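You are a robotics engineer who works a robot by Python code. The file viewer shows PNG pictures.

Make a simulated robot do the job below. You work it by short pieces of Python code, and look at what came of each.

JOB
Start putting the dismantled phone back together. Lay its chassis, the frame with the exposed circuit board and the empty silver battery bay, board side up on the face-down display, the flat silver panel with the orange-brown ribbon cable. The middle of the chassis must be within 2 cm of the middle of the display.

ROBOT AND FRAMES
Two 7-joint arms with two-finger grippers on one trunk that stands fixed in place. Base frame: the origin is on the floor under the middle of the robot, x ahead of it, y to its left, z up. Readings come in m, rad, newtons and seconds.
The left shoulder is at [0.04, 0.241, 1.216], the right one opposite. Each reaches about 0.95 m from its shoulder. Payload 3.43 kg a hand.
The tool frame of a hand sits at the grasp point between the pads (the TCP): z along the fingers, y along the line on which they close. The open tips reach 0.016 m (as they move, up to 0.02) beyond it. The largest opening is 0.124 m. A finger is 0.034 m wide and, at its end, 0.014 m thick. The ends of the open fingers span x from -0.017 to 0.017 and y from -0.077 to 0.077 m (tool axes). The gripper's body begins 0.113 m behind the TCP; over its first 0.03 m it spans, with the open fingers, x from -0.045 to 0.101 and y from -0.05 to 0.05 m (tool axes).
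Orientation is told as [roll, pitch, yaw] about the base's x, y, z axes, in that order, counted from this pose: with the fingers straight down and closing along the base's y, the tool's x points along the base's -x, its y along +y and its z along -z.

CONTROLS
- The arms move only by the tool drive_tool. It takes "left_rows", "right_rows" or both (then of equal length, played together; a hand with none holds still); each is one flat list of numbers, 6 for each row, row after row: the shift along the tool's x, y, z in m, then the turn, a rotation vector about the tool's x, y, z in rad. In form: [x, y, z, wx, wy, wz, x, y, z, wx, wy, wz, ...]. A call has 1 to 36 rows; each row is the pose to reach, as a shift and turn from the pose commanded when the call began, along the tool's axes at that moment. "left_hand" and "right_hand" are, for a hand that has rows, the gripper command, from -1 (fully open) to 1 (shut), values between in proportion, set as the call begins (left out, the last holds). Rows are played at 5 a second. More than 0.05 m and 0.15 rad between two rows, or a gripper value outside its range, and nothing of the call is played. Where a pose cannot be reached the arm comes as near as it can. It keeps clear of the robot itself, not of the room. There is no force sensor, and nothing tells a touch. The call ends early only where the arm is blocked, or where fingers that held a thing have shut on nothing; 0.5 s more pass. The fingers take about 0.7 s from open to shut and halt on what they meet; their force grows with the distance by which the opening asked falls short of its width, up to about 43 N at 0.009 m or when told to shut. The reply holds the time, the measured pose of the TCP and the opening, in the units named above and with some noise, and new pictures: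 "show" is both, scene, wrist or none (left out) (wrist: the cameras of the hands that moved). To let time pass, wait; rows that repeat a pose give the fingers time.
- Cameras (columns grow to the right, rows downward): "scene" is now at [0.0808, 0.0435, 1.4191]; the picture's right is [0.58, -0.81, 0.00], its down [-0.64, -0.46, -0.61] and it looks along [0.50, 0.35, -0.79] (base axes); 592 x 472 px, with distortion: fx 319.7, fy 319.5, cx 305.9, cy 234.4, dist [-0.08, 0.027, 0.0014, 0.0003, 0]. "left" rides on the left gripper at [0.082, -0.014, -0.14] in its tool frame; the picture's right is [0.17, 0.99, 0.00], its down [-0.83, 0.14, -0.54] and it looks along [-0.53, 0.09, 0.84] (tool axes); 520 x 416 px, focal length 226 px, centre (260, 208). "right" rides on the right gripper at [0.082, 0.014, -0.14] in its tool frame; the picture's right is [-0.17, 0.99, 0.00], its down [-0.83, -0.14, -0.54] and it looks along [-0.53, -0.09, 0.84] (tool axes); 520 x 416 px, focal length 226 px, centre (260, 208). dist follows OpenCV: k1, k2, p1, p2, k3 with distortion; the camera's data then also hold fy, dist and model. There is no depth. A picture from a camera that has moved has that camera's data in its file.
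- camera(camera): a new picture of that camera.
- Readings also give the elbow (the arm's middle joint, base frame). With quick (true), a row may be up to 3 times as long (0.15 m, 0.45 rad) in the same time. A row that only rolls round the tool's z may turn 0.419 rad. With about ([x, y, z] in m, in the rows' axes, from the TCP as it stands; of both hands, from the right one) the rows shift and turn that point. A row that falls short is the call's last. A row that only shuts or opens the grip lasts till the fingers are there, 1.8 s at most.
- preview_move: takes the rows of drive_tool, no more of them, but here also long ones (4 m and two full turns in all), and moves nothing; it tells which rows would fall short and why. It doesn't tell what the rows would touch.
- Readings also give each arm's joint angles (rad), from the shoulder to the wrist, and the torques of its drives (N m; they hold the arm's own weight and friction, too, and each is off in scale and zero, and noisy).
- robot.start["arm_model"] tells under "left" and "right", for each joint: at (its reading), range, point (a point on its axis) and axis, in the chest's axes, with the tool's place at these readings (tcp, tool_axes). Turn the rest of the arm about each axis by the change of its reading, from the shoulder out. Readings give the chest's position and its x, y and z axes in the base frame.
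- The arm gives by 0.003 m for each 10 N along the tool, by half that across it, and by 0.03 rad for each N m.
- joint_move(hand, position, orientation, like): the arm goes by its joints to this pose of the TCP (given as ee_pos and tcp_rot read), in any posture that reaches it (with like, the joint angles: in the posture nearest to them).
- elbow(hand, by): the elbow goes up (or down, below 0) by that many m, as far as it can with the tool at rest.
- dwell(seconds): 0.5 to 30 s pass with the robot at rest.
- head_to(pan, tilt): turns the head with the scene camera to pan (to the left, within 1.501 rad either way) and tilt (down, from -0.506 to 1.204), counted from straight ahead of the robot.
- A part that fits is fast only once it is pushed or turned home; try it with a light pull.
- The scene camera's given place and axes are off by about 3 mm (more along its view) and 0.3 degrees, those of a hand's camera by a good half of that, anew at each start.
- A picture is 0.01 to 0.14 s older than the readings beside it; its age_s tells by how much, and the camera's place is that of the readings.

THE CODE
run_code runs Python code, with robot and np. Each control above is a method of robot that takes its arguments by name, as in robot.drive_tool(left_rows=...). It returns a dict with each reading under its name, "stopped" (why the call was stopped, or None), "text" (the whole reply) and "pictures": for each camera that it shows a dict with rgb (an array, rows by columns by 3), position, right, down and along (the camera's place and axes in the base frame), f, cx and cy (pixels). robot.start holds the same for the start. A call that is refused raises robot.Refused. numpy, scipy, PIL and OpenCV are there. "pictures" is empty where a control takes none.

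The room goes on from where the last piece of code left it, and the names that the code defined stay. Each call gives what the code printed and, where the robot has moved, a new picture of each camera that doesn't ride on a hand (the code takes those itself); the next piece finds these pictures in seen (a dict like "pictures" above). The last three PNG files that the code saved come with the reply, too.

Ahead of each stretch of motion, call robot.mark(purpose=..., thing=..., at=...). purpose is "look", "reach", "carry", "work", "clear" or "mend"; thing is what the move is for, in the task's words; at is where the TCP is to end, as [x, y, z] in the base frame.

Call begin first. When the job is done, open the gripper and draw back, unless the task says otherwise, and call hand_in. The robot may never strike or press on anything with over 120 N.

Request:
begin()

```text
The code runs in /workdir/runs/start0.
clock: 0.0
left_ee_pos: [0.4417, 0.6158, 0.9949]
left_tcp_rot: [0.0, -0.001, 0.001]
left_opening: 0.124
left_joint angles: [1.443, 0.047, 1.363, 1.527, 0.918, 2.224, 0.803]
left_joint torques: [21.89, 0.98, -8.74, 3.3, -0.37, -0.16, 0.04]
left_elbow: [0.4037, 0.2877, 1.175]
right_ee_pos: [0.4912, 0.0002, 1.0413]
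right_tcp_rot: [-0.001, -0.002, 0.481]
right_opening: 0.124
right_joint angles: [1.634, 0.295, -1.454, 1.667, 2.36, -2.1, 1.616]
right_joint torques: [22.65, 2.21, 8.93, -0.72, -0.15, 0.11, -0.14]
right_elbow: [0.3996, -0.3217, 1.2439]
chest position: [-0.0013, -0.0004, 1.2155]
chest axes: [[1.0, 0.0, 0.0], [0.0, 1.0, 0.0], [0.0, 0.0, 1.0]]
head pan, tilt: [0.621, 0.916]
at 0 s; pictures: scene
```

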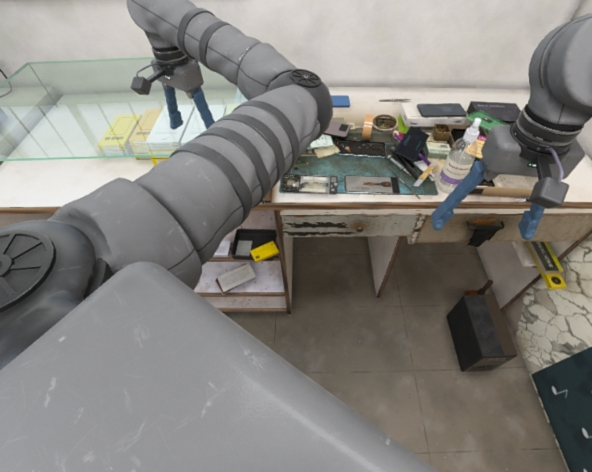

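```python
from PIL import Image
import cv2
print(robot.start.keys())
print(robot.start["arm_model"])
def save(name, rgb, box=None, s=1):
    im = Image.fromarray(rgb)
    if box: im = im.crop(box)
    if s!=1: im = im.resize((int(im.width*s), int(im.height*s)), Image.BICUBIC)
    im.save(name)
P0 = robot.start["pictures"]["scene"]
print({k:v for k,v in P0.items() if k!='rgb'})
save("s0.png", P0["rgb"], (260,90,480,240), 5)
L0 = robot.camera(camera="left")["pictures"]["left"]
R0 = robot.camera(camera="right")["pictures"]["right"]
print({k:v for k,v in L0.items() if k!='rgb'})
print({k:v for k,v in R0.items() if k!='rgb'})
save("l0.png", L0["rgb"], None, 2)
save("r0.png", R0["rgb"], None, 2)
```

```text
dict_keys(['stopped', 'text', 'clock', 'left_ee_pos', 'left_tcp_rot', 'left_opening', 'left_joint angles', 'left_joint torques', 'left_elbow', 'right_ee_pos', 'right_tcp_rot', 'right_opening', 'right_joint angles', 'right_joint torques', 'right_elbow', 'chest position', 'chest axes', 'head pan, tilt', 'pictures', 'arm_model'])
{'left': {'at': [1.44426, 0.04695, 1.36275, 1.52716, 0.91839, 2.22285, 0.80355], 'range': [[-1.15192, 2.96706], [-0.40143, 2.56563], [-2.56563, 2.56563], [0.03491, 2.51327], [-2.86234, 2.86234], [-2.86234, 2.86234], [-3.00197, 3.00197]], 'point': [[0.04, 0.1683, 0.0], [0.04, 0.2412, 0.0], [0.1489, 0.2464, -0.0139], [0.4023, 0.289, -0.0396], [0.4358, 0.3933, -0.022], [0.4412, 0.6147, 0.0243], [0.4412, 0.6147, -0.0307]], 'axis': [[0.0, -1.0, 0.0], [0.1263, 0.0, 0.992], [-0.9909, -0.047, 0.1261], [0.1332, -0.2063, 0.9694], [-0.0237, -0.9785, -0.2049], [-0.6236, -0.6008, 0.5002], [0.0001, -0.0001, 1.0]], 'slides': [False, False, False, False, False, False, False], 'tcp': [0.4412, 0.6147, -0.2207], 'tool_axes': [[-1.0, 0.0005, 0.0001], [0.0005, 1.0, 0.0001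], [-0.0001, 0.0001, -1.0]]}, 'right': {'at': [1.63345, 0.29514, -1.45316, 1.66696, 2.36038, -2.09963, 1.61687], 'range': [[-1.15192, 2.96706], [-0.40143, 2.56563], [-2.56563, 2.56563], [0.03491, 2.51327], [-2.86234, 2.86234], [-2.86234, 2.86234], [-3.00197, 3.00197]], 'point': [[0.04, -0.1684, 0.0], [0.04, -0.2413, 0.0], [0.1449, -0.2732, 0.0066], [0.3985, -0.3181, 0.0261], [0.4491, -0.2206, 0.0421], [0.4916, -0.0003, 0.0713], [0.4916, -0.0003, 0.0163]], 'axis': [[0.0, -1.0, 0.0], [0.0626, 0.0, -0.998], [0.9549, -0.2908, 0.0598], [-0.0962, -0.1123, 0.989], [0.1878, 0.9737, 0.1288], [0.7491, 0.4353, -0.4994], [0.0007, 0.0006, -1.0]], 'slides': [False, False, False, False, False, False, False], 'tcp': [0.4917, -0.0001, -0.1737], 'tool_axes': [[-0.8869, -0.462, -0.0009], [-0.462, 0.8869, 0.0002], [0.0007, 0.0006, -1.0]]}}
{'position': array([0.0808, 0.0435, 1.4191]), 'right': array([ 0.5818, -0.8134,  0.    ]), 'down': array([-0.6449, -0.4613, -0.6094]), 'along': array([ 0.4957,  0.3545, -0.7929]), 'f': 319.7, 'cx': 305.9, 'cy': 234.4, 'fy': 319.5, 'dist': array([-0.08  ,  0.027 ,  0.0014,  0.0003,  0.    ]), 'model': 'radial', 'age_s': 0.019}
{'position': array([0.3584, 0.5992, 1.1359]), 'right': array([-1.644e-01,  9.864e-01, -3.000e-04]), 'down': array([0.831 , 0.1387, 0.5386]), 'along': array([ 0.5313,  0.0884, -0.8426]), 'f': 226.4, 'cx': 260.0, 'cy': 208.0, 'age_s': 0.029}
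{'position': array([ 0.4129, -0.0269,  1.18  ]), 'right': array([-3.077e-01,  9.515e-01,  4.000e-04]), 'down': array([0.8018, 0.2591, 0.5386]), 'along': array([ 0.5124,  0.1661, -0.8426]), 'f': 226.4, 'cx': 260.0, 'cy': 208.0, 'age_s': 0.027}
at 0 s; pictures: s0.png, l0.png, r0.png
```

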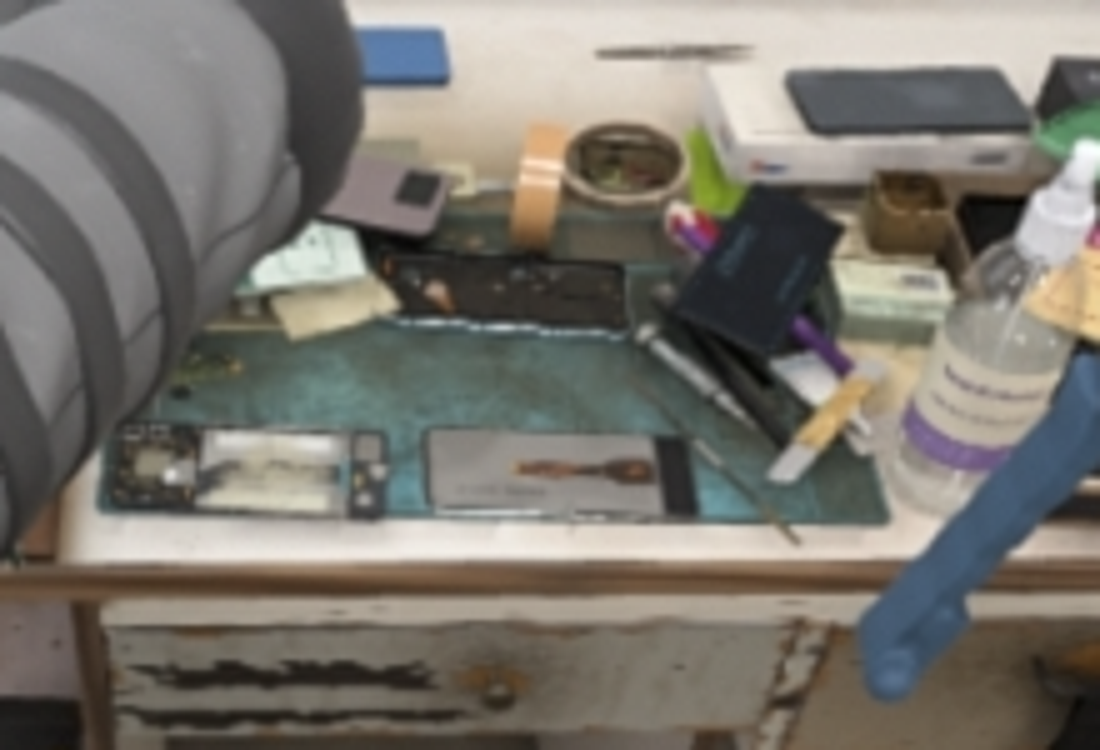

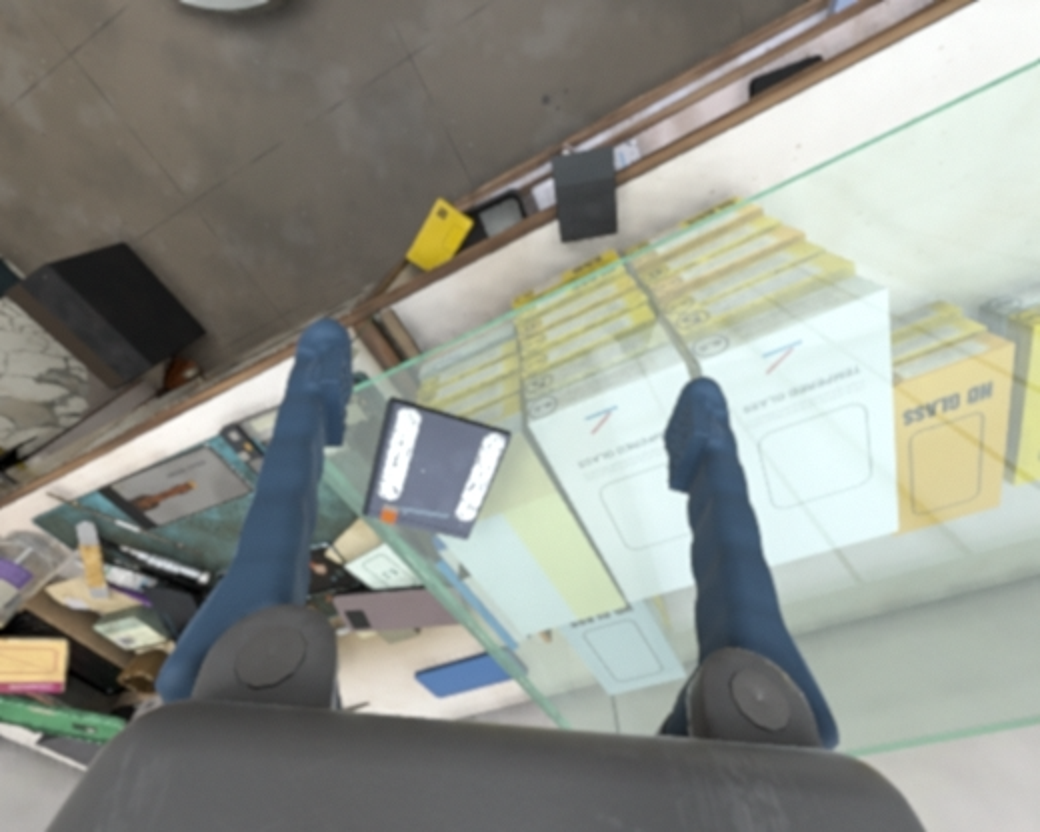

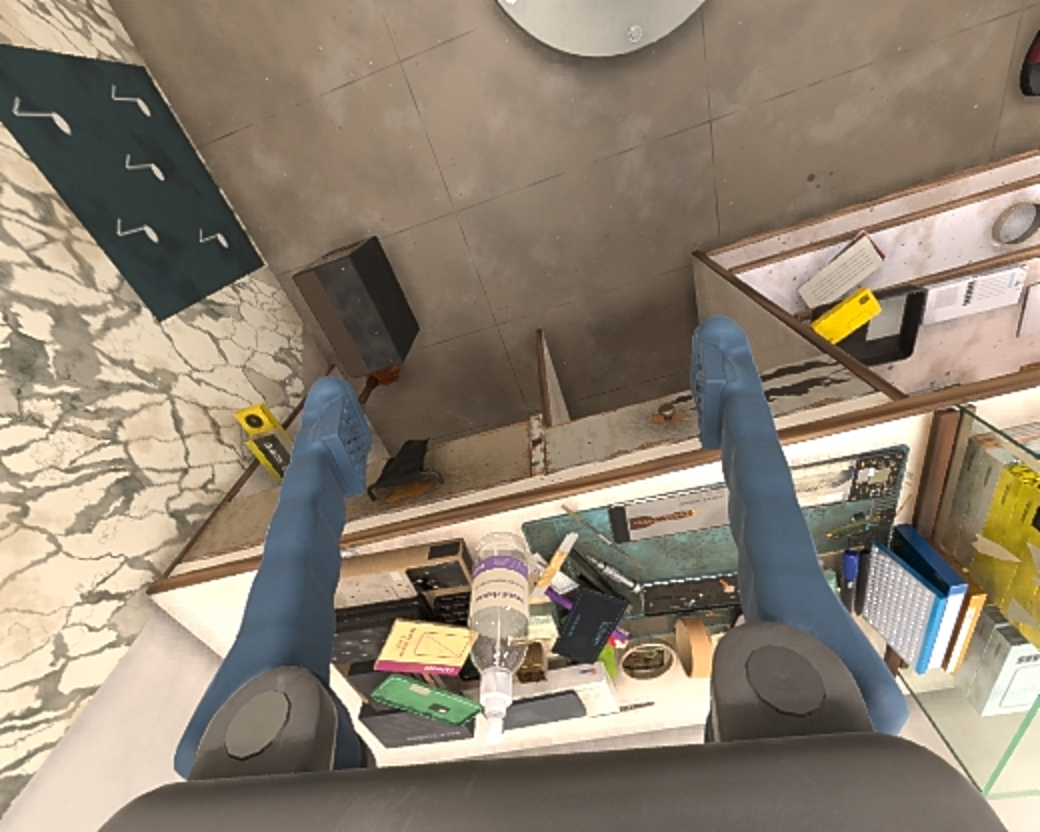

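```python
from PIL import ImageDraw
def crop(name, P, box, s, marks=()):
    im = Image.fromarray(P["rgb"]).crop(box)
    im = im.resize((im.width*s, im.height*s), Image.LANCZOS)
    d = ImageDraw.Draw(im)
    for x in range((box[0]//10+1)*10, box[2], 10):
        X=(x+0.5-box[0])*s; d.line([X,0,X,8], fill=(255,0,0)); d.text((X+2,8), str(x), fill=(255,0,0))
    for y in range((box[1]//10+1)*10, box[3], 10):
        Y=(y+0.5-box[1])*s; d.line([0,Y,8,Y], fill=(255,0,0)); d.text((10,Y-5), str(y), fill=(255,0,0))
    for m in marks:
        X=(m[0]+0.5-box[0])*s; Y=(m[1]+0.5-box[1])*s
        d.ellipse([X-3,Y-3,X+3,Y+3], outline=(255,0,255))
    im.save(name)
crop("s.png", P0, (272,160,412,215), 9)
crop("l.png", L0, (30,170,200,290), 7)
crop("r.png", R0, (290,205,470,300), 7)
```

```text
at 0 s; pictures: s.png, l.png, r.png
```

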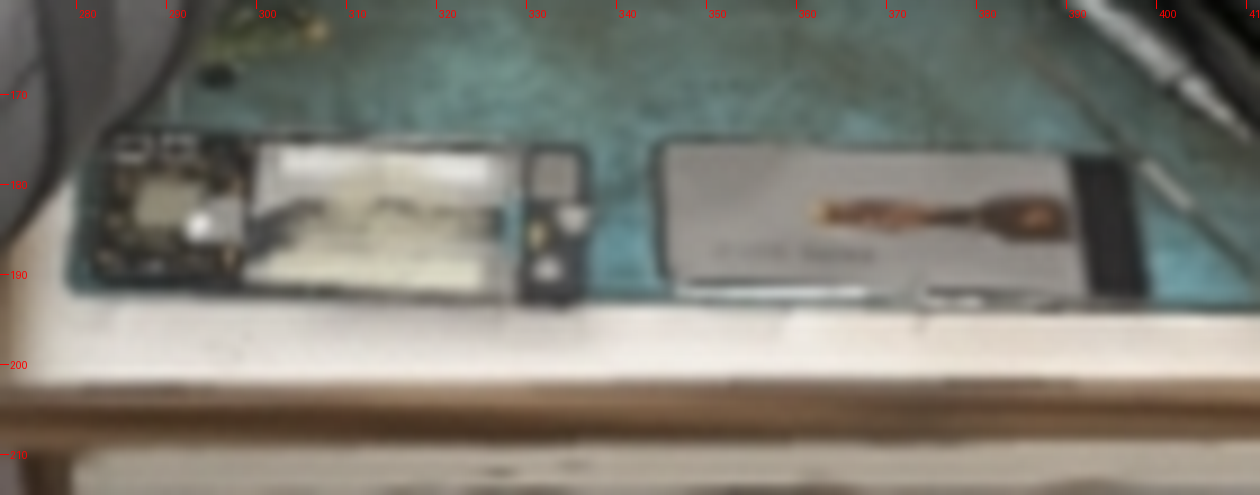

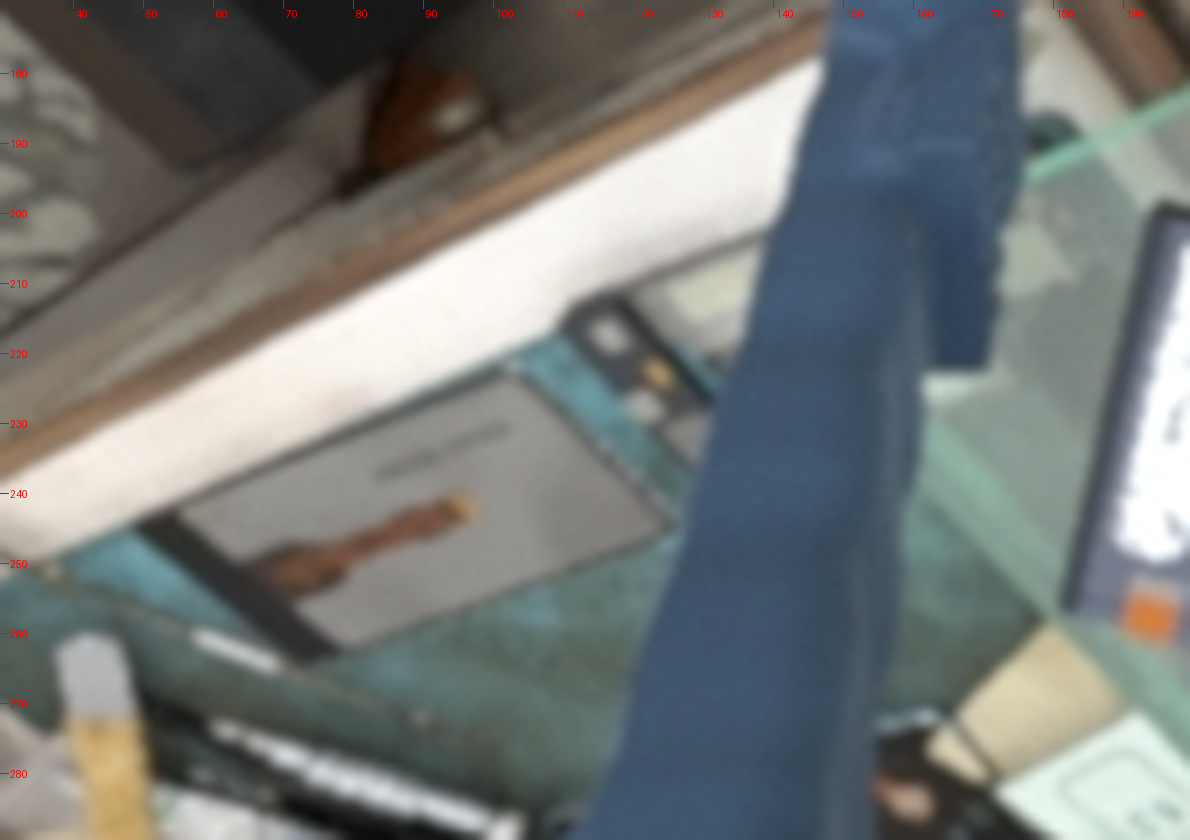

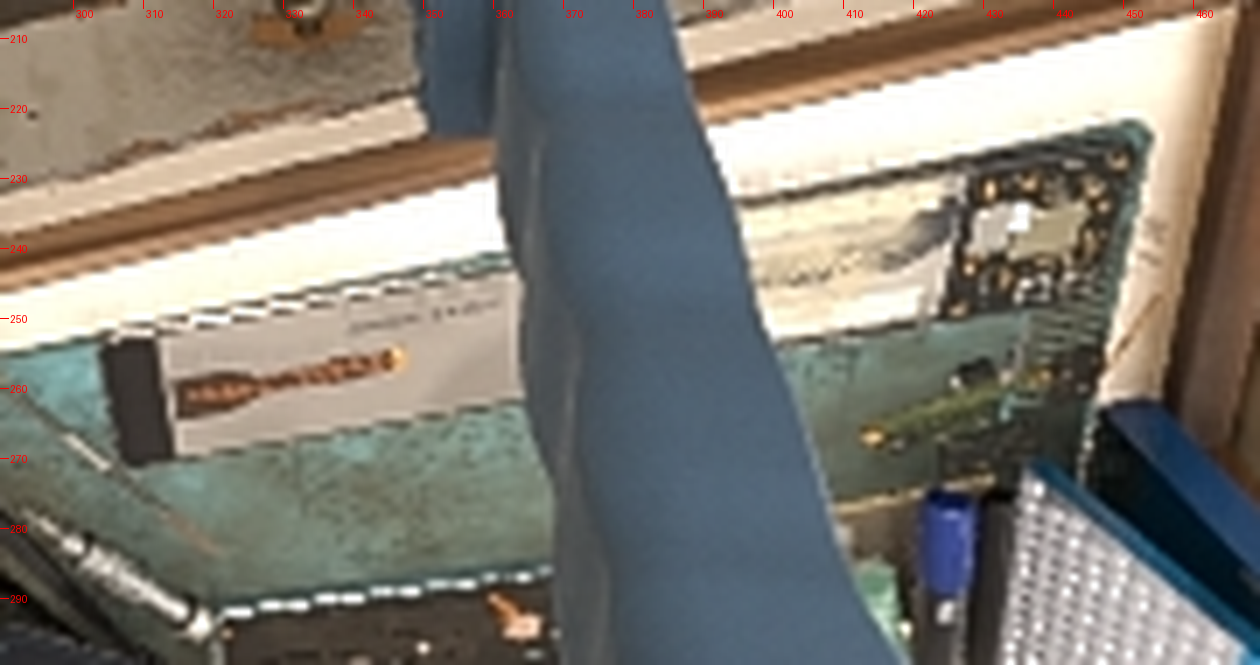

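```python
def ray(P, uv):
    K = np.array([[P["f"],0,P["cx"]],[0,P.get("fy",P["f"]),P["cy"]],[0,0,1]])
    dist = np.array(P.get("dist", np.zeros(5)), float)
    n = cv2.undistortPoints(np.array([[uv]],float), K, dist)[0,0]
    d = n[0]*np.array(P["right"])+n[1]*np.array(P["down"])+np.array(P["along"])
    return np.array(P["position"]), d/np.linalg.norm(d)
def proj(P, X):
    X=np.atleast_2d(X)-np.array(P["position"])
    c=np.stack([X@np.array(P["right"]),X@np.array(P["down"]),X@np.array(P["along"])],1)
    K = np.array([[P["f"],0,P["cx"]],[0,P.get("fy",P["f"]),P["cy"]],[0,0,1]])
    dist = np.array(P.get("dist", np.zeros(5)), float)
    return cv2.projectPoints(c.astype(float),np.zeros(3),np.zeros(3),K,dist)[0][:,0]
def tri(obs):
    A=np.zeros((3,3));b=np.zeros(3)
    for P,uv in obs:
        o,d=ray(P,uv);M=np.eye(3)-np.outer(d,d);A+=M;b+=M@o
    X=np.linalg.solve(A,b)
    return X,[np.round(proj(P,X)[0]-uv,1) for P,uv in obs]
def onz(P,uv,z):
    o,d=ray(P,uv);return o+d*(z-o[2])/d[2]
np.set_printoptions(precision=4,suppress=True)
F={
 "tip":[(P0,(362.3,183)),(L0,(96,241.8)),(R0,(346.3,255.5))],
 "silver_far_r":[(P0,(390.3,176.3)),(L0,(78.5,262)),(R0,(314.5,269.7))],
 "silver_near_r":[(P0,(392.7,192.3)),(L0,(54.5,242.7)),(R0,(312,252.7))],
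 "disp_near_r":[(P0,(399.3,192.7)),(L0,(48.5,244.8)),(R0,(303.7,253.3))],
 "disp_far_l":[(P0,(344.3,175.3)),(L0,(126,244.5))],
 "chip":[(P0,(293.7,184.6)),(R0,(435.2,235.5))],
 "yellow":[(P0,(331.3,185.5)),(L0,(123.4,222.6))],
 "sq":[(P0,(332.3,189.4)),(L0,(116.3,217))],
}
for k,o in F.items(): print(k,*tri(o))
```

```text
tip [0.7343 0.3067 0.768 ] [array([0.2, 1.7]), array([0.1, 0.7]), array([0.9, 1.3])]
silver_far_r [0.8066 0.2527 0.7679] [array([-0.3,  2.2]), array([-0.2,  1.2]), array([0.5, 1.5])]
silver_near_r [0.7511 0.2184 0.769 ] [array([-0.4,  1.4]), array([-0.3,  0.8]), array([0.2, 1.1])]
disp_near_r [0.7618 0.2017 0.767 ] [array([-0.3,  1.8]), array([-0.2,  0.8]), array([0.4, 1.4])]
disp_far_l [0.7314 0.3691 0.7703] [array([-0.4,  0.9]), array([-0.3,  1.3])]
chip [0.6099 0.4655 0.7729] [array([-0. ,  0.8]), array([0.4, 1. ])]
yellow [0.6682 0.3751 0.7743] [array([-0.4,  0.8]), array([-0.3,  1.3])]
sq [0.6559 0.3639 0.7749] [array([-0.5,  0.8]), array([-0.4,  1.3])]
at 0 s; pictures: none, as the robot has not moved
```

```python
crop("s.png", P0, (0,40,300,230), 4)
crop("l.png", L0, (140,130,340,380), 4)
crop("r.png", R0, (400,170,520,416), 4)
```

```text
at 0 s; pictures: s.png, l.png, r.png
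```

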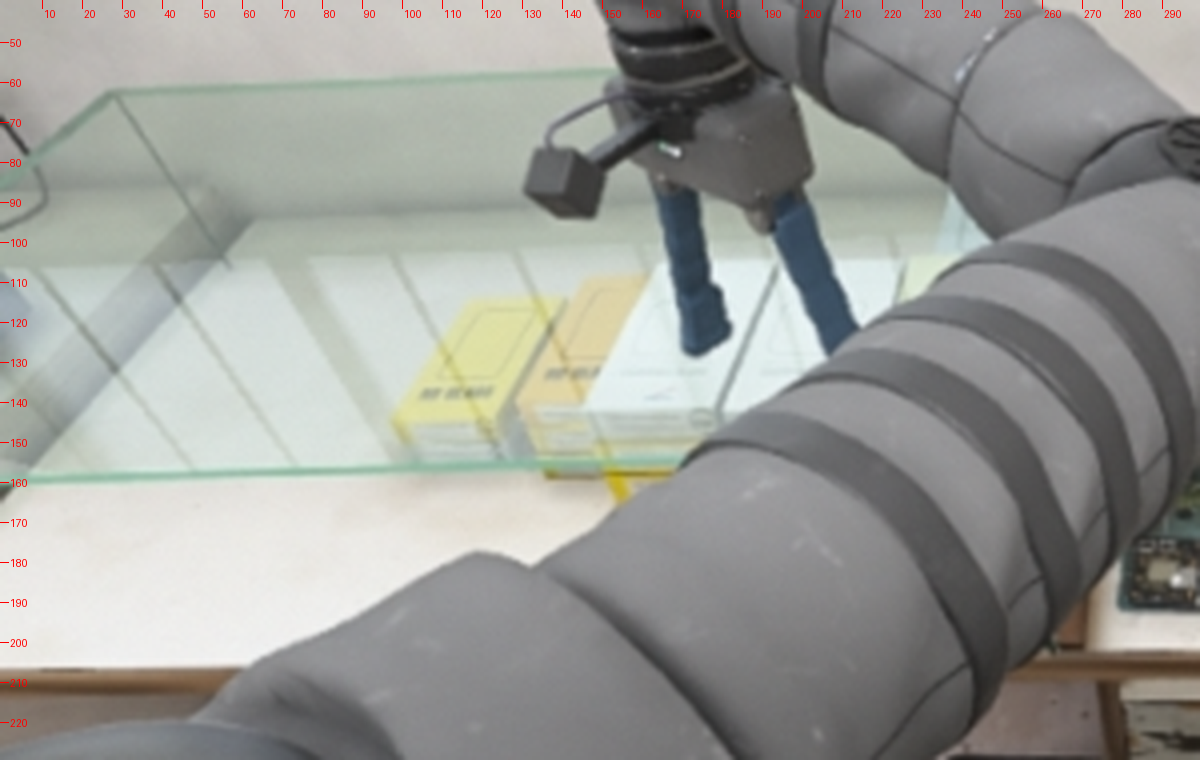

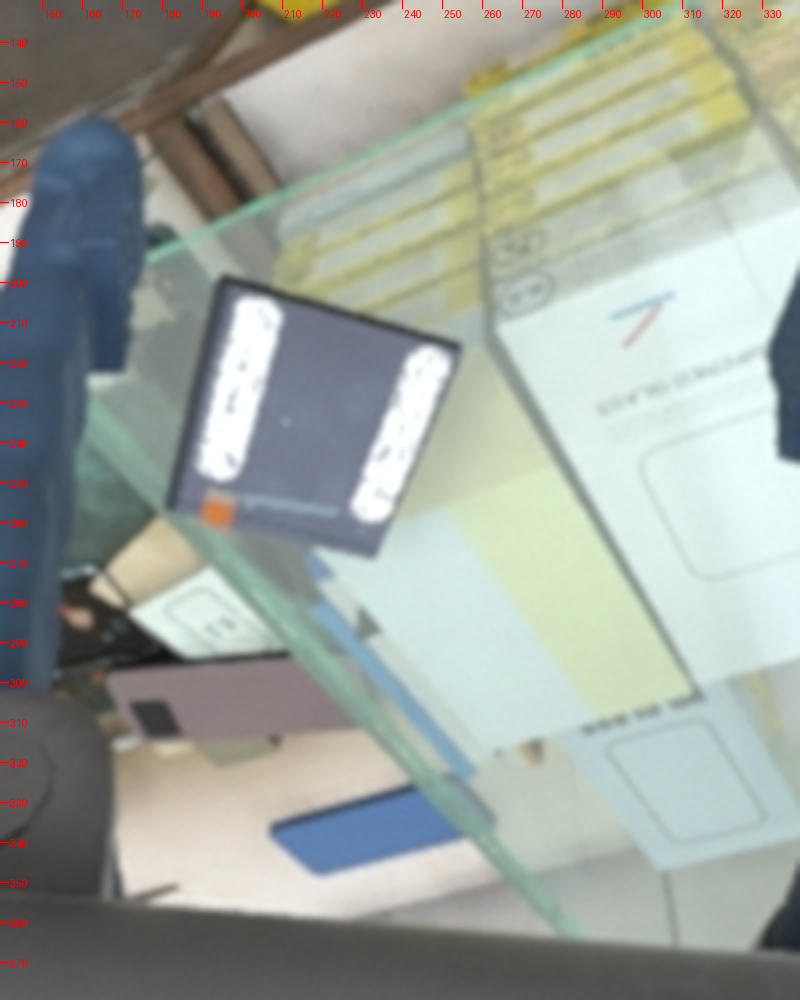

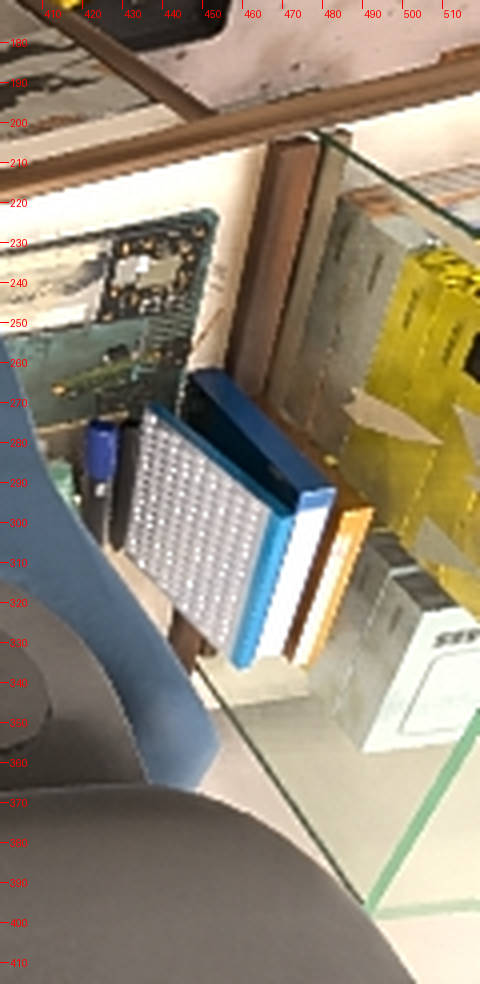

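```python
def plane(P,a,b):
    o,d1=ray(P,a);_,d2=ray(P,b);n=np.cross(d1,d2);n/=np.linalg.norm(n);return n,n@o
def hit(P,uv,pl):
    o,d=ray(P,uv);return o+d*(pl[1]-pl[0]@o)/(pl[0]@d)
# bench front edge
a=onz(L0,(30,238),0.767);b=onz(L0,(146,178),0.767);print(a,b,np.arctan2(*(a-b)[1::-1]))
a=onz(R0,(290,246),0.767);b=onz(R0,(465,205),0.767);print(a,b,np.arctan2(*(a-b)[1::-1]))
a=onz(P0,(280,201.5),0.767);b=onz(P0,(410,202),0.767);print(a,b,np.arctan2(*(b-a)[1::-1]))
ang=-0.955
U=np.array([np.cos(ang),np.sin(ang),0]);V=np.array([-np.sin(ang),np.cos(ang),0]);Z=np.array([0,0,1.])
B=np.stack([U,V,Z])
print("shoulder",B@np.array([0.04,0.241,1.216]),"tcp",B@np.array(robot.start["left_ee_pos"]),"elbow",B@np.array(robot.start["left_elbow"]))
pl=plane(P0,(10,159),(160,154.5))
for uv in [(177,194),(300,135),(519,31)]: print("glass front",B@hit(L0,uv,pl))
pl=plane(L0,(162,235),(282,362))
for uv in [(491.5,396),(519,348)]: print("glass side",B@hit(R0,uv,pl))
print("glass foot",B@onz(R0,(478,202),0.767),B@onz(R0,(449,337),0.767))
for z in (0.93,0.95,0.97):
  print(z,[B@onz(L0,uv,z) for uv in [(162,238),(279,362),(177,194),(194,198),(254,216),(233,268),(180,256)]])
print("boxes foot",[B@onz(R0,uv,0.767) for uv in [(437,270),(447,262),(454,262),(430,307)]])
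print("chassis",[B@onz(P0,uv,0.775) for uv in [(282,174),(337,175.5),(336.5,192),(281,191)]])
print("chassis R",[B@onz(R0,uv,0.775) for uv in [(451.5,224.5),(446,247),(396,234),(400,254)]])
print("chassis L",[B@onz(L0,uv,0.775) for uv in [(109,214),(139,203),(129,236)]])
print("display",[B@onz(P0,uv,0.77) for uv in [(344,175.3),(396.5,176.5),(399.3,192.7),(345,192.3)]])
print("display L",[B@onz(L0,uv,0.77) for uv in [(126,244.5),(73,264.5),(48.5,244.8),(103,221.5)]])
print("bottle top",B@tri([(P0,(477,119)),(R0,(247,369))])[0], B@onz(P0,(448,188),0.767))
```

```text
[0.7452 0.1708 0.767 ] [0.5618 0.427  0.767 ] -0.9494733933476215
[0.7458 0.1574 0.767 ] [0.5214 0.4711 0.767 ] -0.9499568189668857
[0.5408 0.4616 0.767 ] [0.753  0.1636 0.767 ] -0.9520929960308318
shoulder [-0.1736  0.1719  1.216 ] tcp [-0.2476  0.7163  0.9949] elbow [-0.0017  0.4957  1.175 ]
glass front [-0.1628  0.6999  0.9431]
glass front [-0.2903  0.6993  0.9417]
glass front [-0.4505  0.6994  0.9391]
glass side [-0.1168  1.2463  0.9344]
glass side [-0.1131  0.9728  0.9349]
glass foot [-0.1086  0.6978  0.767 ] [-0.1199  1.2638  0.767 ]
0.93 [array([-0.1024,  0.7446,  0.93  ]), array([-0.1054,  1.0871,  0.93  ]), array([-0.1547,  0.7041,  0.93  ]), array([-0.1678,  0.7157,  0.93  ]), array([-0.2142,  0.7637,  0.93  ]), array([-0.1529,  0.8252,  0.93  ]), array([-0.1039,  0.7777,  0.93  ])]
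0.95 [array([-0.1199,  0.7343,  0.95  ]), array([-0.1226,  1.0435,  0.95  ]), array([-0.1671,  0.6977,  0.95  ]), array([-0.1789,  0.7083,  0.95  ]), array([-0.2208,  0.7515,  0.95  ]), array([-0.1654,  0.807 ,  0.95  ]), array([-0.1212,  0.7642,  0.95  ])]
0.97 [array([-0.1373,  0.724 ,  0.97  ]), array([-0.1398,  1.    ,  0.97  ]), array([-0.1794,  0.6914,  0.97  ]), array([-0.19  ,  0.7008,  0.97  ]), array([-0.2274,  0.7394,  0.97  ]), array([-0.178 ,  0.7889,  0.97  ]), array([-0.1385,  0.7507,  0.97  ])]
boxes foot [array([-0.0468,  0.8968,  0.767 ]), array([-0.0682,  0.8726,  0.767 ]), array([-0.0852,  0.878 ,  0.767 ]), array([-0.0433,  1.0634,  0.767 ])]
chassis [array([-0.0639,  0.8135,  0.775 ]), array([0.1   , 0.8078, 0.775 ]), array([0.0947, 0.7384, 0.775 ]), array([-0.063 ,  0.7416,  0.775 ])]
chassis R [array([-0.0566,  0.7377,  0.775 ]), array([-0.0532,  0.8067,  0.775 ]), array([0.0612, 0.7293, 0.775 ]), array([0.0512, 0.7979, 0.775 ])]
chassis L [array([0.0861, 0.7321, 0.775 ]), array([0.0168, 0.738 , 0.775 ]), array([0.0905, 0.7906, 0.775 ])]
display [array([0.1218, 0.8144, 0.77  ]), array([0.28  , 0.8113, 0.77  ]), array([0.2762, 0.7427, 0.77  ]), array([0.1196, 0.7425, 0.77  ])]
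display L [array([0.1182, 0.8078, 0.77  ]), array([0.2708, 0.8011, 0.77  ]), array([0.2682, 0.7362, 0.77  ]), array([0.1156, 0.7416, 0.77  ])]
bottle top [0.4388 0.8022 0.9748] [0.4273 0.7677 0.767 ]
at 0 s; pictures: none, as the robot has not moved
```

```python
from scipy.spatial.transform import Rotation as Rot
AM=robot.start["arm_model"]["left"]; CH=np.array(robot.start["chest position"])
def fk(q, M=AM):
    R=np.eye(3);t=np.zeros(3);pts=[];axs=[]
    for i in range(7):
        p=np.array(M["point"][i]);a=np.array(M["axis"][i]);a=a/np.linalg.norm(a)
        pts.append(R@p+t+CH);axs.append(R@a)
        Ri=Rot.from_rotvec(a*(q[i]-M["at"][i])).as_matrix()
        t=R@(p-Ri@p)+t;R=R@Ri
    return R@np.array(M["tcp"])+t+CH, R@np.array(M["tool_axes"]).T, np.array(pts),np.array(axs)
for e in [0.035,0.1,0.2,0.3,0.4,0.5,0.6]:
    q=np.array(AM["at"]);q[3]=e;p,R,pts,_=fk(q);print(e,np.linalg.norm(pts[5]-pts[1]))
R_ref=np.diag([-1.,1,-1])
def rpy2R(r): return Rot.from_euler('xyz',r).as_matrix()@R_ref
def R2rpy(R): return Rot.from_matrix(R@R_ref.T).as_euler('xyz')
def toolR(theta,phi=0,yaw=0,flip=False):
    # tool x along +U (camera away from the glass), wrist leaning to -U by theta, to -V by phi
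    R=np.stack([U,-V,-Z],1) if not flip else np.stack([-U,V,-Z],1)
    return Rot.from_rotvec(Z*yaw).as_matrix()@Rot.from_rotvec(U*phi).as_matrix()@Rot.from_rotvec(-V*theta).as_matrix()@R
def rel(p0,R0_,p,R):
    return np.r_[R0_.T@(p-p0),Rot.from_matrix(R0_.T@R).as_rotvec()]
p_s=np.array(robot.start["left_ee_pos"]);R_s=rpy2R(robot.start["left_tcp_rot"])
print(np.linalg.det(toolR(0.3)), B@toolR(0.3,0.1)[:,2])
for flip in (False,True):
  for th,g in [(15,0.015),(20,0.0),(20,0.02),(25,0.02)]:
    R=toolR(np.radians(th),flip=flip)
    ps=[B.T@np.array([0.05,0.74,1.0]),B.T@np.array([0.017-g,0.771,0.788]),B.T@np.array([0.196-g,0.775,0.792])]
    rows=np.concatenate([rel(p_s,R_s,p,R) for p in ps])
    try:
        r=robot.preview_move(left_rows=[float(x) for x in rows]);print(flip,th,g,np.linalg.norm(ps[-1]-0.245*R[:,2]-fk(AM["at"])[2][1]),r["text"])
    except robot.Refused as e: print(flip,th,g,"refused",e)
crop("s.png", P0, (420,10,592,250), 4)
crop("s2.png", P0, (110,0,260,140), 6)
```

```text
0.035 0.6999440288314606
0.1 0.7012127557558291
0.2 0.7017215766235346
0.3 0.7004804349931267
0.4 0.6974924542796775
0.5 0.6927651545570215
0.6 0.6863104352087623
0.9999999999999996 [ 0.2955  0.0954 -0.9506]
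False 15 0.015 0.6966097718569785 left hand would fall short: row 1, 2, 3 (row 1: joint 6, 7 at its end (1 is at the shoulder); short by 0.02 m and 0.14 rad; another posture of the arm reaches the last pose)
False 20 0.0 0.6961285547573648 left hand would fall short: row 1, 2, 3 (row 1: joint 6, 7 at its end (1 is at the shoulder); short by 0.016 m and 0.105 rad; another posture of the arm reaches the last pose)
False 20 0.02 0.6881410949524578 left hand would fall short: row 1, 2, 3 (row 1: joint 6, 7 at its end (1 is at the shoulder); short by 0.016 m and 0.105 rad; another posture of the arm reaches the last pose)
False 25 0.02 0.6831068411099486 left hand would fall short: row 1, 2, 3 (row 1: joint 6, 7 at its end (1 is at the shoulder); short by 0.013 m and 0.087 rad; another posture of the arm reaches the last pose)
True 15 0.015 0.6966097718569785 every row is in reach
True 20 0.0 0.6961285547573648 every row is in reach
True 20 0.02 0.6881410949524578 every row is in reach
True 25 0.02 0.6831068411099486 every row is in reach
at 0 s; pictures: scene, s.png, s2.png
```

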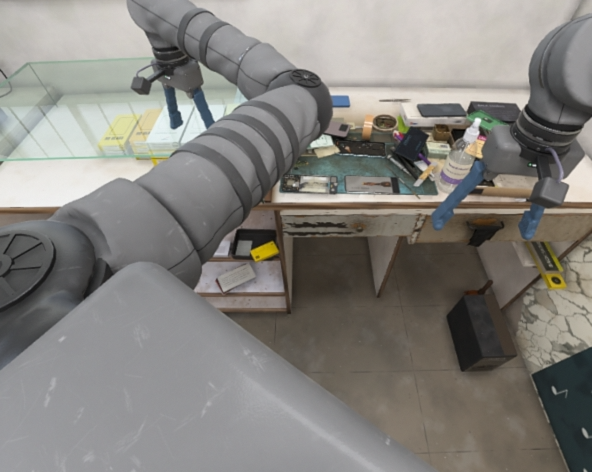

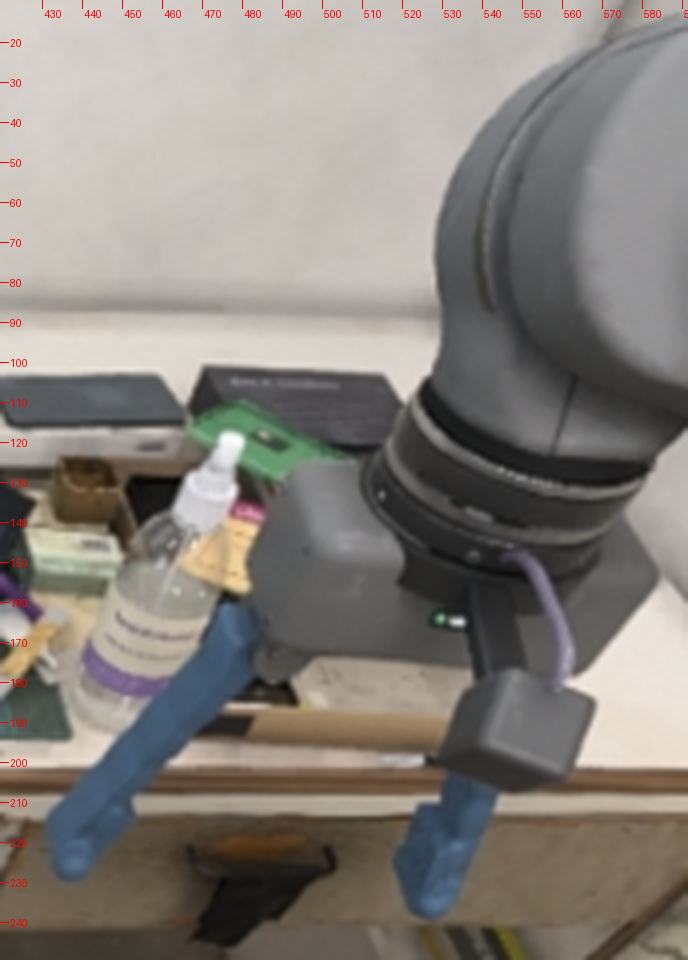

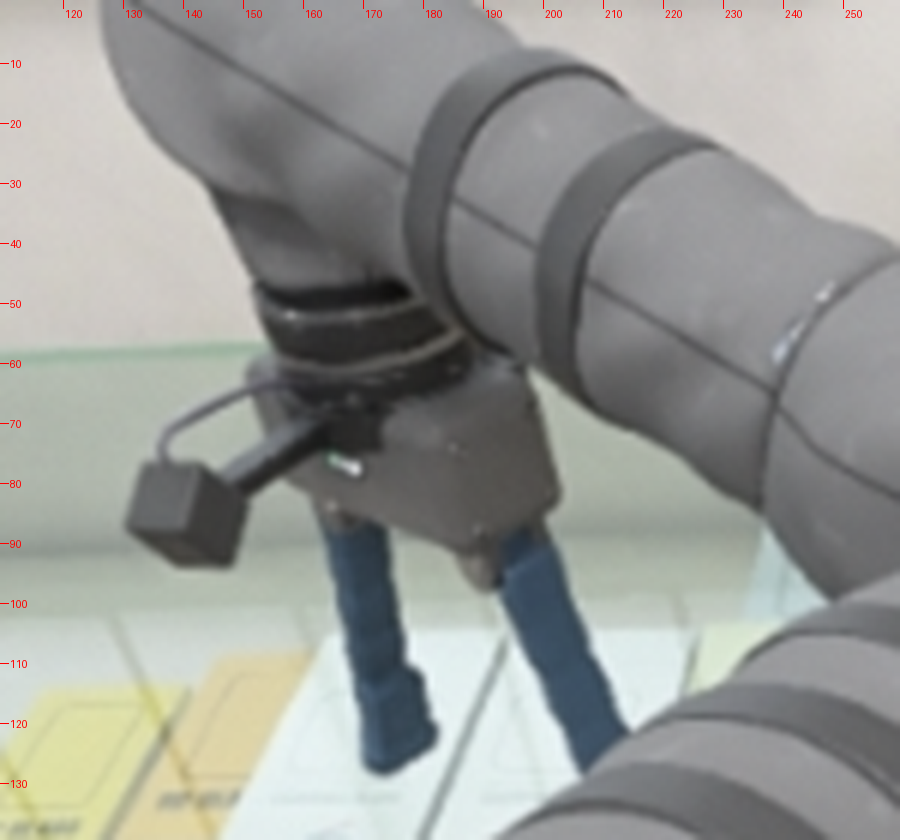

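```python
def avg_read(n=8):
    rs=[robot.camera(camera="left") for _ in range(n)]
    p=np.mean([r["left_ee_pos"] for r in rs],0)
    R=Rot.from_matrix([rpy2R(r["left_tcp_rot"]) for r in rs]).mean().as_matrix()
    P=dict(rs[-1]["pictures"]["left"])
    for k in ("position","right","down","along"): P[k]=np.mean([r["pictures"]["left"][k] for r in rs],0)
    P["rgb"]=np.mean([r["pictures"]["left"]["rgb"] for r in rs[n//2:]],0).astype(np.uint8)
    tq=np.mean([r["left_joint torques"] for r in rs],0)
    return p,R,P,tq,rs
try:
    p,R,P,tq,rs=avg_read(); print(p,R2rpy(R),np.std([r["left_ee_pos"] for r in rs],0),tq,rs[-1]["clock"])
    p_s,R_s=p,R
except Exception as e:
    print("err",repr(e)); print(robot.camera(camera="left")["text"])
# size of wrist from the right arm
pr,Rr,ptsr,_=fk(robot.start["right_joint angles"],robot.start["arm_model"]["right"])
def d_pt(P,uv,X): o,d=ray(P,uv); return np.linalg.norm(np.cross(X-o,d))
def d_ax(P,uv,X,a):
    o,d=ray(P,uv);n=np.cross(d,a);n/=np.linalg.norm(n)
    s=np.linalg.lstsq(np.stack([d,-a],1),X-o,rcond=None)[0]
    return abs(n@(X-o)),s[1]
print("sphere",[d_pt(P0,uv,ptsr[5]) for uv in [(528,70),(535,43),(555,24)]])
print("flange",[d_ax(P0,uv,pr,-Rr[:,2]) for uv in [(511,125),(525,105),(582,128),(529,95)]])
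pl_,Rl,ptsl,axl=fk(robot.start["left_joint angles"])
print("forearm",[d_ax(P0,uv,ptsl[5],axl[4]) for uv in [(205,9),(190,57),(228,24),(207,67),(237,84),(128,10)]])
TH=np.radians(20)
Rg=toolR(TH)
def ease(n,a=0.2):
    t=(np.arange(n)+0.5)/n; w=np.minimum(1,np.minimum(t,1-t)/a+0.1); return np.cumsum(w)/w.sum()
def bez(ps,t):
    ps=[np.array(p,float) for p in ps]
    while len(ps)>1: ps=[(1-t)*a+t*b for a,b in zip(ps[:-1],ps[1:])]
    return ps[0]
yaw_tot=R2rpy(toolR(0))[2]-2*np.pi
err0=Rot.from_matrix(R_s@R_ref.T).as_rotvec()
path1=[]
for t in ease(33,0.12):
    pb=bez([B@p_s,[-0.11,0.725,1.005],[0.035,0.755,1.04],[0.035,0.768,0.94]],t)
    R=Rot.from_rotvec(-V*TH*t).as_matrix()@Rot.from_rotvec(err0*(1-t)).as_matrix()@Rot.from_rotvec(Z*yaw_tot*t).as_matrix()@R_ref
    path1.append((B.T@pb,R))
def glass_clear(p,R):
    out=[]
    pts=[(x,y,0.018,0) for x in(-.017,.017) for y in (-.077,.077)]+[(x,y,z,0) for x in(-.045,.105) for y in(-.06,.06) for z in(-.113,-.165)]+[(0,0,-.245,0.055),(0,0,-.19,.036)]
    for x,y,z,r in pts:
        b=B@(p+R@np.array([x,y,z]))
        out.append(np.linalg.norm(np.maximum(0,[b[0]+0.108,0.695-b[1],b[2]-0.947]))-r)
    return min(out),int(np.argmin(out))
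print([round(glass_clear(*a)[0],3) for a in path1], glass_clear(B.T@np.array([0.017,0.771,0.788]),Rg))
ext=[(B.T@np.array(b),Rg) for b in ([0.017,0.771,0.788],[0.03,0.771,0.83],[0.196,0.775,0.83],[0.196,0.775,0.79],[0.2,0.78,0.79],[0.205,0.785,0.79])]
rows=np.concatenate([rel(p_s,R_s,p,R) for p,R in path1[2::3]+ext])
print(robot.preview_move(left_rows=[float(x) for x in rows])["text"])
rows=np.concatenate([rel(p_s,R_s,p,R) for p,R in path1])
print(rows.reshape(-1,6)[20:])
print(robot.preview_move(left_rows=[float(x) for x in rows])["text"])
crop("f1.png",R0,(135,150,400,270),5)
```

```text
err KeyError('left_ee_pos')
taken
sphere [np.float64(0.0500546707842161), np.float64(0.05436854145075097), np.float64(0.0528563996839908)]
flange [(np.float64(0.035616735473673104), np.float64(0.16528928143082827)), (np.float64(0.03293986757330694), np.float64(0.19250064039262804)), (np.float64(0.02855706531904073), np.float64(0.19083089687746135)), (np.float64(0.03443371013043825), np.float64(0.2041219366696561))]
forearm [(np.float64(0.04045915138239597), np.float64(0.09592120161971152)), (np.float64(0.03564240304070026), np.float64(0.10580942784935517)), (np.float64(0.0383482296961104), np.float64(0.14799575113382404)), (np.float64(0.03436935639386927), np.float64(0.1451247678976144)), (np.float64(0.031305607741212875), np.float64(0.20998149057787738)), (np.float64(0.025263195820732776), np.float64(-0.06392256576350176))]
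[np.float64(0.03), np.float64(0.03), np.float64(0.03), np.float64(0.031), np.float64(0.032), np.float64(0.033), np.float64(0.035), np.float64(0.037), np.float64(0.039), np.float64(0.041), np.float64(0.043), np.float64(0.044), np.float64(0.039), np.float64(0.035), np.float64(0.033), np.float64(0.032), np.float64(0.03), np.float64(0.028), np.float64(0.026), np.float64(0.029), np.float64(0.031), np.float64(0.036), np.float64(0.043), np.float64(0.052), np.float64(0.062), np.float64(0.073), np.float64(0.084), np.float64(0.095), np.float64(0.107), np.float64(0.109), np.float64(0.106), np.float64(0.105), np.float64(0.104)] (np.float64(0.026280508415898837), 7)
left hand would fall short: row 9, 10, 11, 12, 13, 14, 15, 16, 17 (row 9: joint 6, 7 at its end (1 is at the shoulder); short by 0.005 m and 0.838 rad; no clear posture reaches the last pose from here; it does with the tool turned by [0.279, -0.401, 0.175] rad about the base axes)
[[-0.1635 -0.1734 -0.0071 -0.1138 -0.2891  2.6516]
 [-0.1698 -0.1788 -0.0043 -0.1453 -0.3058  2.7858]
 [-0.1756 -0.1837 -0.0009 -0.1809 -0.3216  2.9196]
 [-0.1811 -0.188   0.0031 -0.2207 -0.3362  3.0527]
 [-0.186  -0.1917  0.0077  0.2532  0.3333 -3.0393]
 [-0.1905 -0.1949  0.013   0.2757  0.3155 -2.9021]
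 [-0.1945 -0.1975  0.019   0.2973  0.2964 -2.7649]
 [-0.1979 -0.1994  0.0258  0.3179  0.2761 -2.6278]
 [-0.2008 -0.2007  0.0333  0.3373  0.2546 -2.4907]
 [-0.203  -0.2013  0.0416  0.3554  0.2323 -2.356 ]
 [-0.2043 -0.2013  0.0482  0.368   0.215  -2.2558]
 [-0.2049 -0.2011  0.0529  0.376   0.2034 -2.1903]
 [-0.2052 -0.201   0.0551  0.3796  0.1978 -2.1594]]
left hand would fall short: row 25, 26, 27, 28, 29, 30, 31, 32, 33 (row 25: joint 6, 7 at its end (1 is at the shoulder); short by 0.003 m and 1.082 rad; another posture of the arm reaches the last pose)
at 0 s; pictures: scene, f1.png
```

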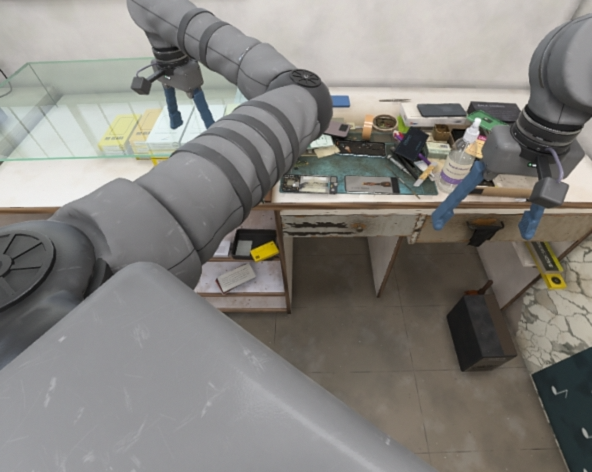

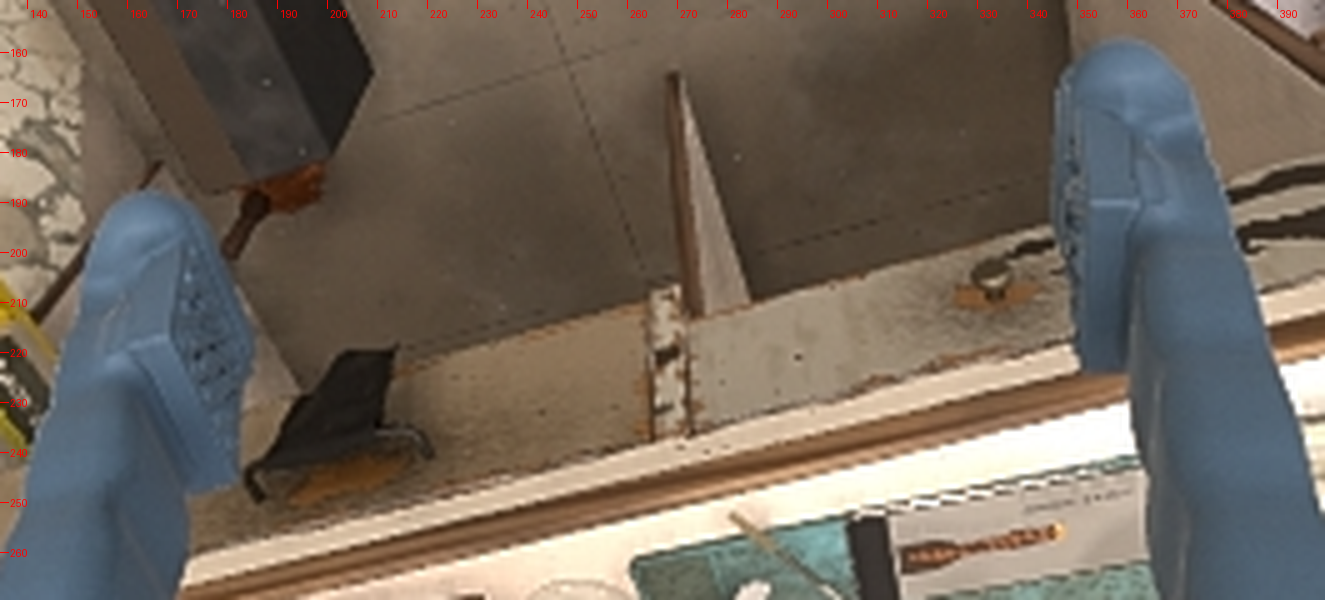

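```python
def mkrows(p0,R0_,path):
    out=[];prev=np.zeros(3)
    for p,R in path:
        r=rel(p0,R0_,p,R);w=r[3:];n=np.linalg.norm(w)
        if n>1e-6:
            w2=w*(n-2*np.pi)/n
            if np.linalg.norm(w2-prev)<np.linalg.norm(w-prev): w=w2
        prev=w.copy();out+= [float(x) for x in np.r_[r[:3],w]]
    return out
print(robot.preview_move(left_rows=mkrows(p_s,R_s,path1[2::3]+ext))["text"])
print(robot.preview_move(left_rows=mkrows(p_s,R_s,path1))["text"])
def ik(q,p,R,it=50):
    q=np.array(q,float)
    for _ in range(it):
        pp,RR,pts,ax=fk(q)
        e=np.r_[p-pp,Rot.from_matrix(R@RR.T).as_rotvec()]
        if np.linalg.norm(e)<1e-5: break
        J=np.r_[np.cross(ax,pp-pts).T,ax.T]
        q+=J.T@np.linalg.solve(J@J.T+1e-5*np.eye(6),e)*0.7
    return q
q=robot.start["left_joint angles"]
for i,(p,R) in enumerate(path1+ext[:4]):
    q=ik(q,p,R)
    if i%4==0 or i>32: print(i,np.round(q,2),B@fk(q)[2][3])
```

```text
left hand would fall short: row 17 (row 17: the arm is stretched; short by 0.005 m and 0.0 rad; no clear posture reaches the last pose from here; it does with the tool turned by [0.279, -0.401, 0.175] rad about the base axes)
every row is in reach
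0 [1.45 0.05 1.37 1.52 0.92 2.22 0.79] [-0.0036  0.4941  1.1775]
4 [ 1.53 -0.03  1.44  1.52  0.91  2.14  0.45] [0.021  0.4819 1.2039]
8 [ 1.62 -0.1   1.54  1.49  0.9   2.05  0.05] [0.043  0.4666 1.2347]
12 [ 1.7  -0.15  1.65  1.45  0.89  1.97 -0.36] [0.0555 0.454  1.2609]
16 [ 1.77 -0.17  1.76  1.39  0.9   1.89 -0.78] [0.06   0.4463 1.2811]
20 [ 1.81 -0.17  1.88  1.33  0.91  1.8  -1.21] [0.058  0.4444 1.2946]
24 [ 1.84 -0.14  2.    1.27  0.93  1.7  -1.66] [0.0506 0.4486 1.3012]
28 [ 1.85 -0.09  2.12  1.23  0.94  1.59 -2.15] [0.0377 0.4587 1.3006]
32 [ 1.84 -0.05  2.2   1.2   0.96  1.51 -2.47] [0.0266 0.4678 1.2963]
33 [ 1.56  0.06  2.27  1.02  1.15  1.33 -2.46] [-0.      0.4935  1.1921]
34 [ 1.64  0.01  2.25  1.08  1.11  1.38 -2.46] [0.0137 0.4866 1.2222]
35 [ 1.5  -0.07  2.16  0.6   1.09  1.37 -1.95] [0.0354 0.4695 1.1718]
36 [ 1.39 -0.    2.16  0.42  1.1   1.32 -1.86] [0.011  0.4776 1.1342]
at 0 s; pictures: scene
```

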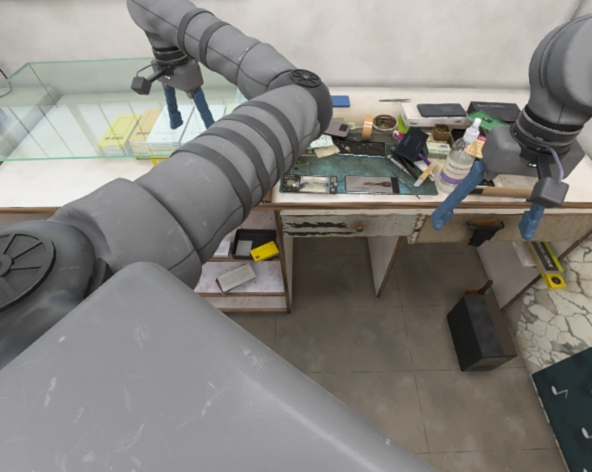

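```python
cmd=[p_s.copy(),R_s.copy()]
def go(path,hand=None):
    kw=dict(left_rows=mkrows(cmd[0],cmd[1],path),show="both")
    if hand is not None: kw["left_hand"]=hand
    r=robot.drive_tool(**kw)
    cmd[0],cmd[1]=path[-1][0].copy(),path[-1][1].copy()
    print(r["text"]);print("stopped",r["stopped"])
    print("bench pos",B@np.array(r["left_ee_pos"]),"err",B@(np.array(r["left_ee_pos"])-cmd[0]),"rot err",B@Rot.from_matrix(rpy2R(r["left_tcp_rot"])@cmd[1].T).as_rotvec(),"elbow",B@np.array(r["left_elbow"]))
    return r
robot.mark(purpose="reach",thing="chassis",at=[float(x) for x in B.T@np.array([0.017,0.771,0.788])])
r1=go(path1,-0.58)
L1=robot.camera(camera="left")["pictures"]["left"];S1=r1["pictures"]["scene"];R1=robot.camera(camera="right")["pictures"]["right"]
save("l1.png",L1["rgb"],None,2.5)
save("r1.png",R1["rgb"],None,2)
```

```text
clock: 7.2
left_ee_pos: [0.6463, 0.4131, 0.94]
left_tcp_rot: [0.0, 0.347, 2.186]
left_opening: 0.098
left_joint angles: [1.843, -0.059, 2.194, 1.218, 0.963, 1.513, -2.477]
left_joint torques: [26.45, -2.55, -5.66, -2.25, 0.1, 0.11, -0.03]
left_elbow: [0.4005, 0.2488, 1.2956]
right_ee_pos: [0.4912, 0.0001, 1.0413]
right_tcp_rot: [-0.001, -0.002, 0.481]
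right_opening: 0.124
right_joint angles: [1.634, 0.295, -1.454, 1.667, 2.36, -2.1, 1.616]
right_joint torques: [23.47, 0.72, 8.56, -1.01, -0.14, -0.01, -0.12]
right_elbow: [0.3996, -0.3217, 1.2439]
left joints allow a turn about the tool's z of: [0.698, -5.76]
chest position: [-0.0013, -0.0004, 1.2155]
chest axes: [[1.0, 0.0, 0.0], [0.0, 1.0, 0.0], [0.0, 0.0, 1.0]]
head pan, tilt: [0.621, 0.916]
stopped None
bench pos [0.0361 0.7662 0.94  ] err [ 0.0011 -0.0018  0.    ] rot err [ 0.      0.0021 -0.0006] elbow [0.0282 0.4706 1.2956]
at 7 s; pictures: scene, l1.png, r1.png
```

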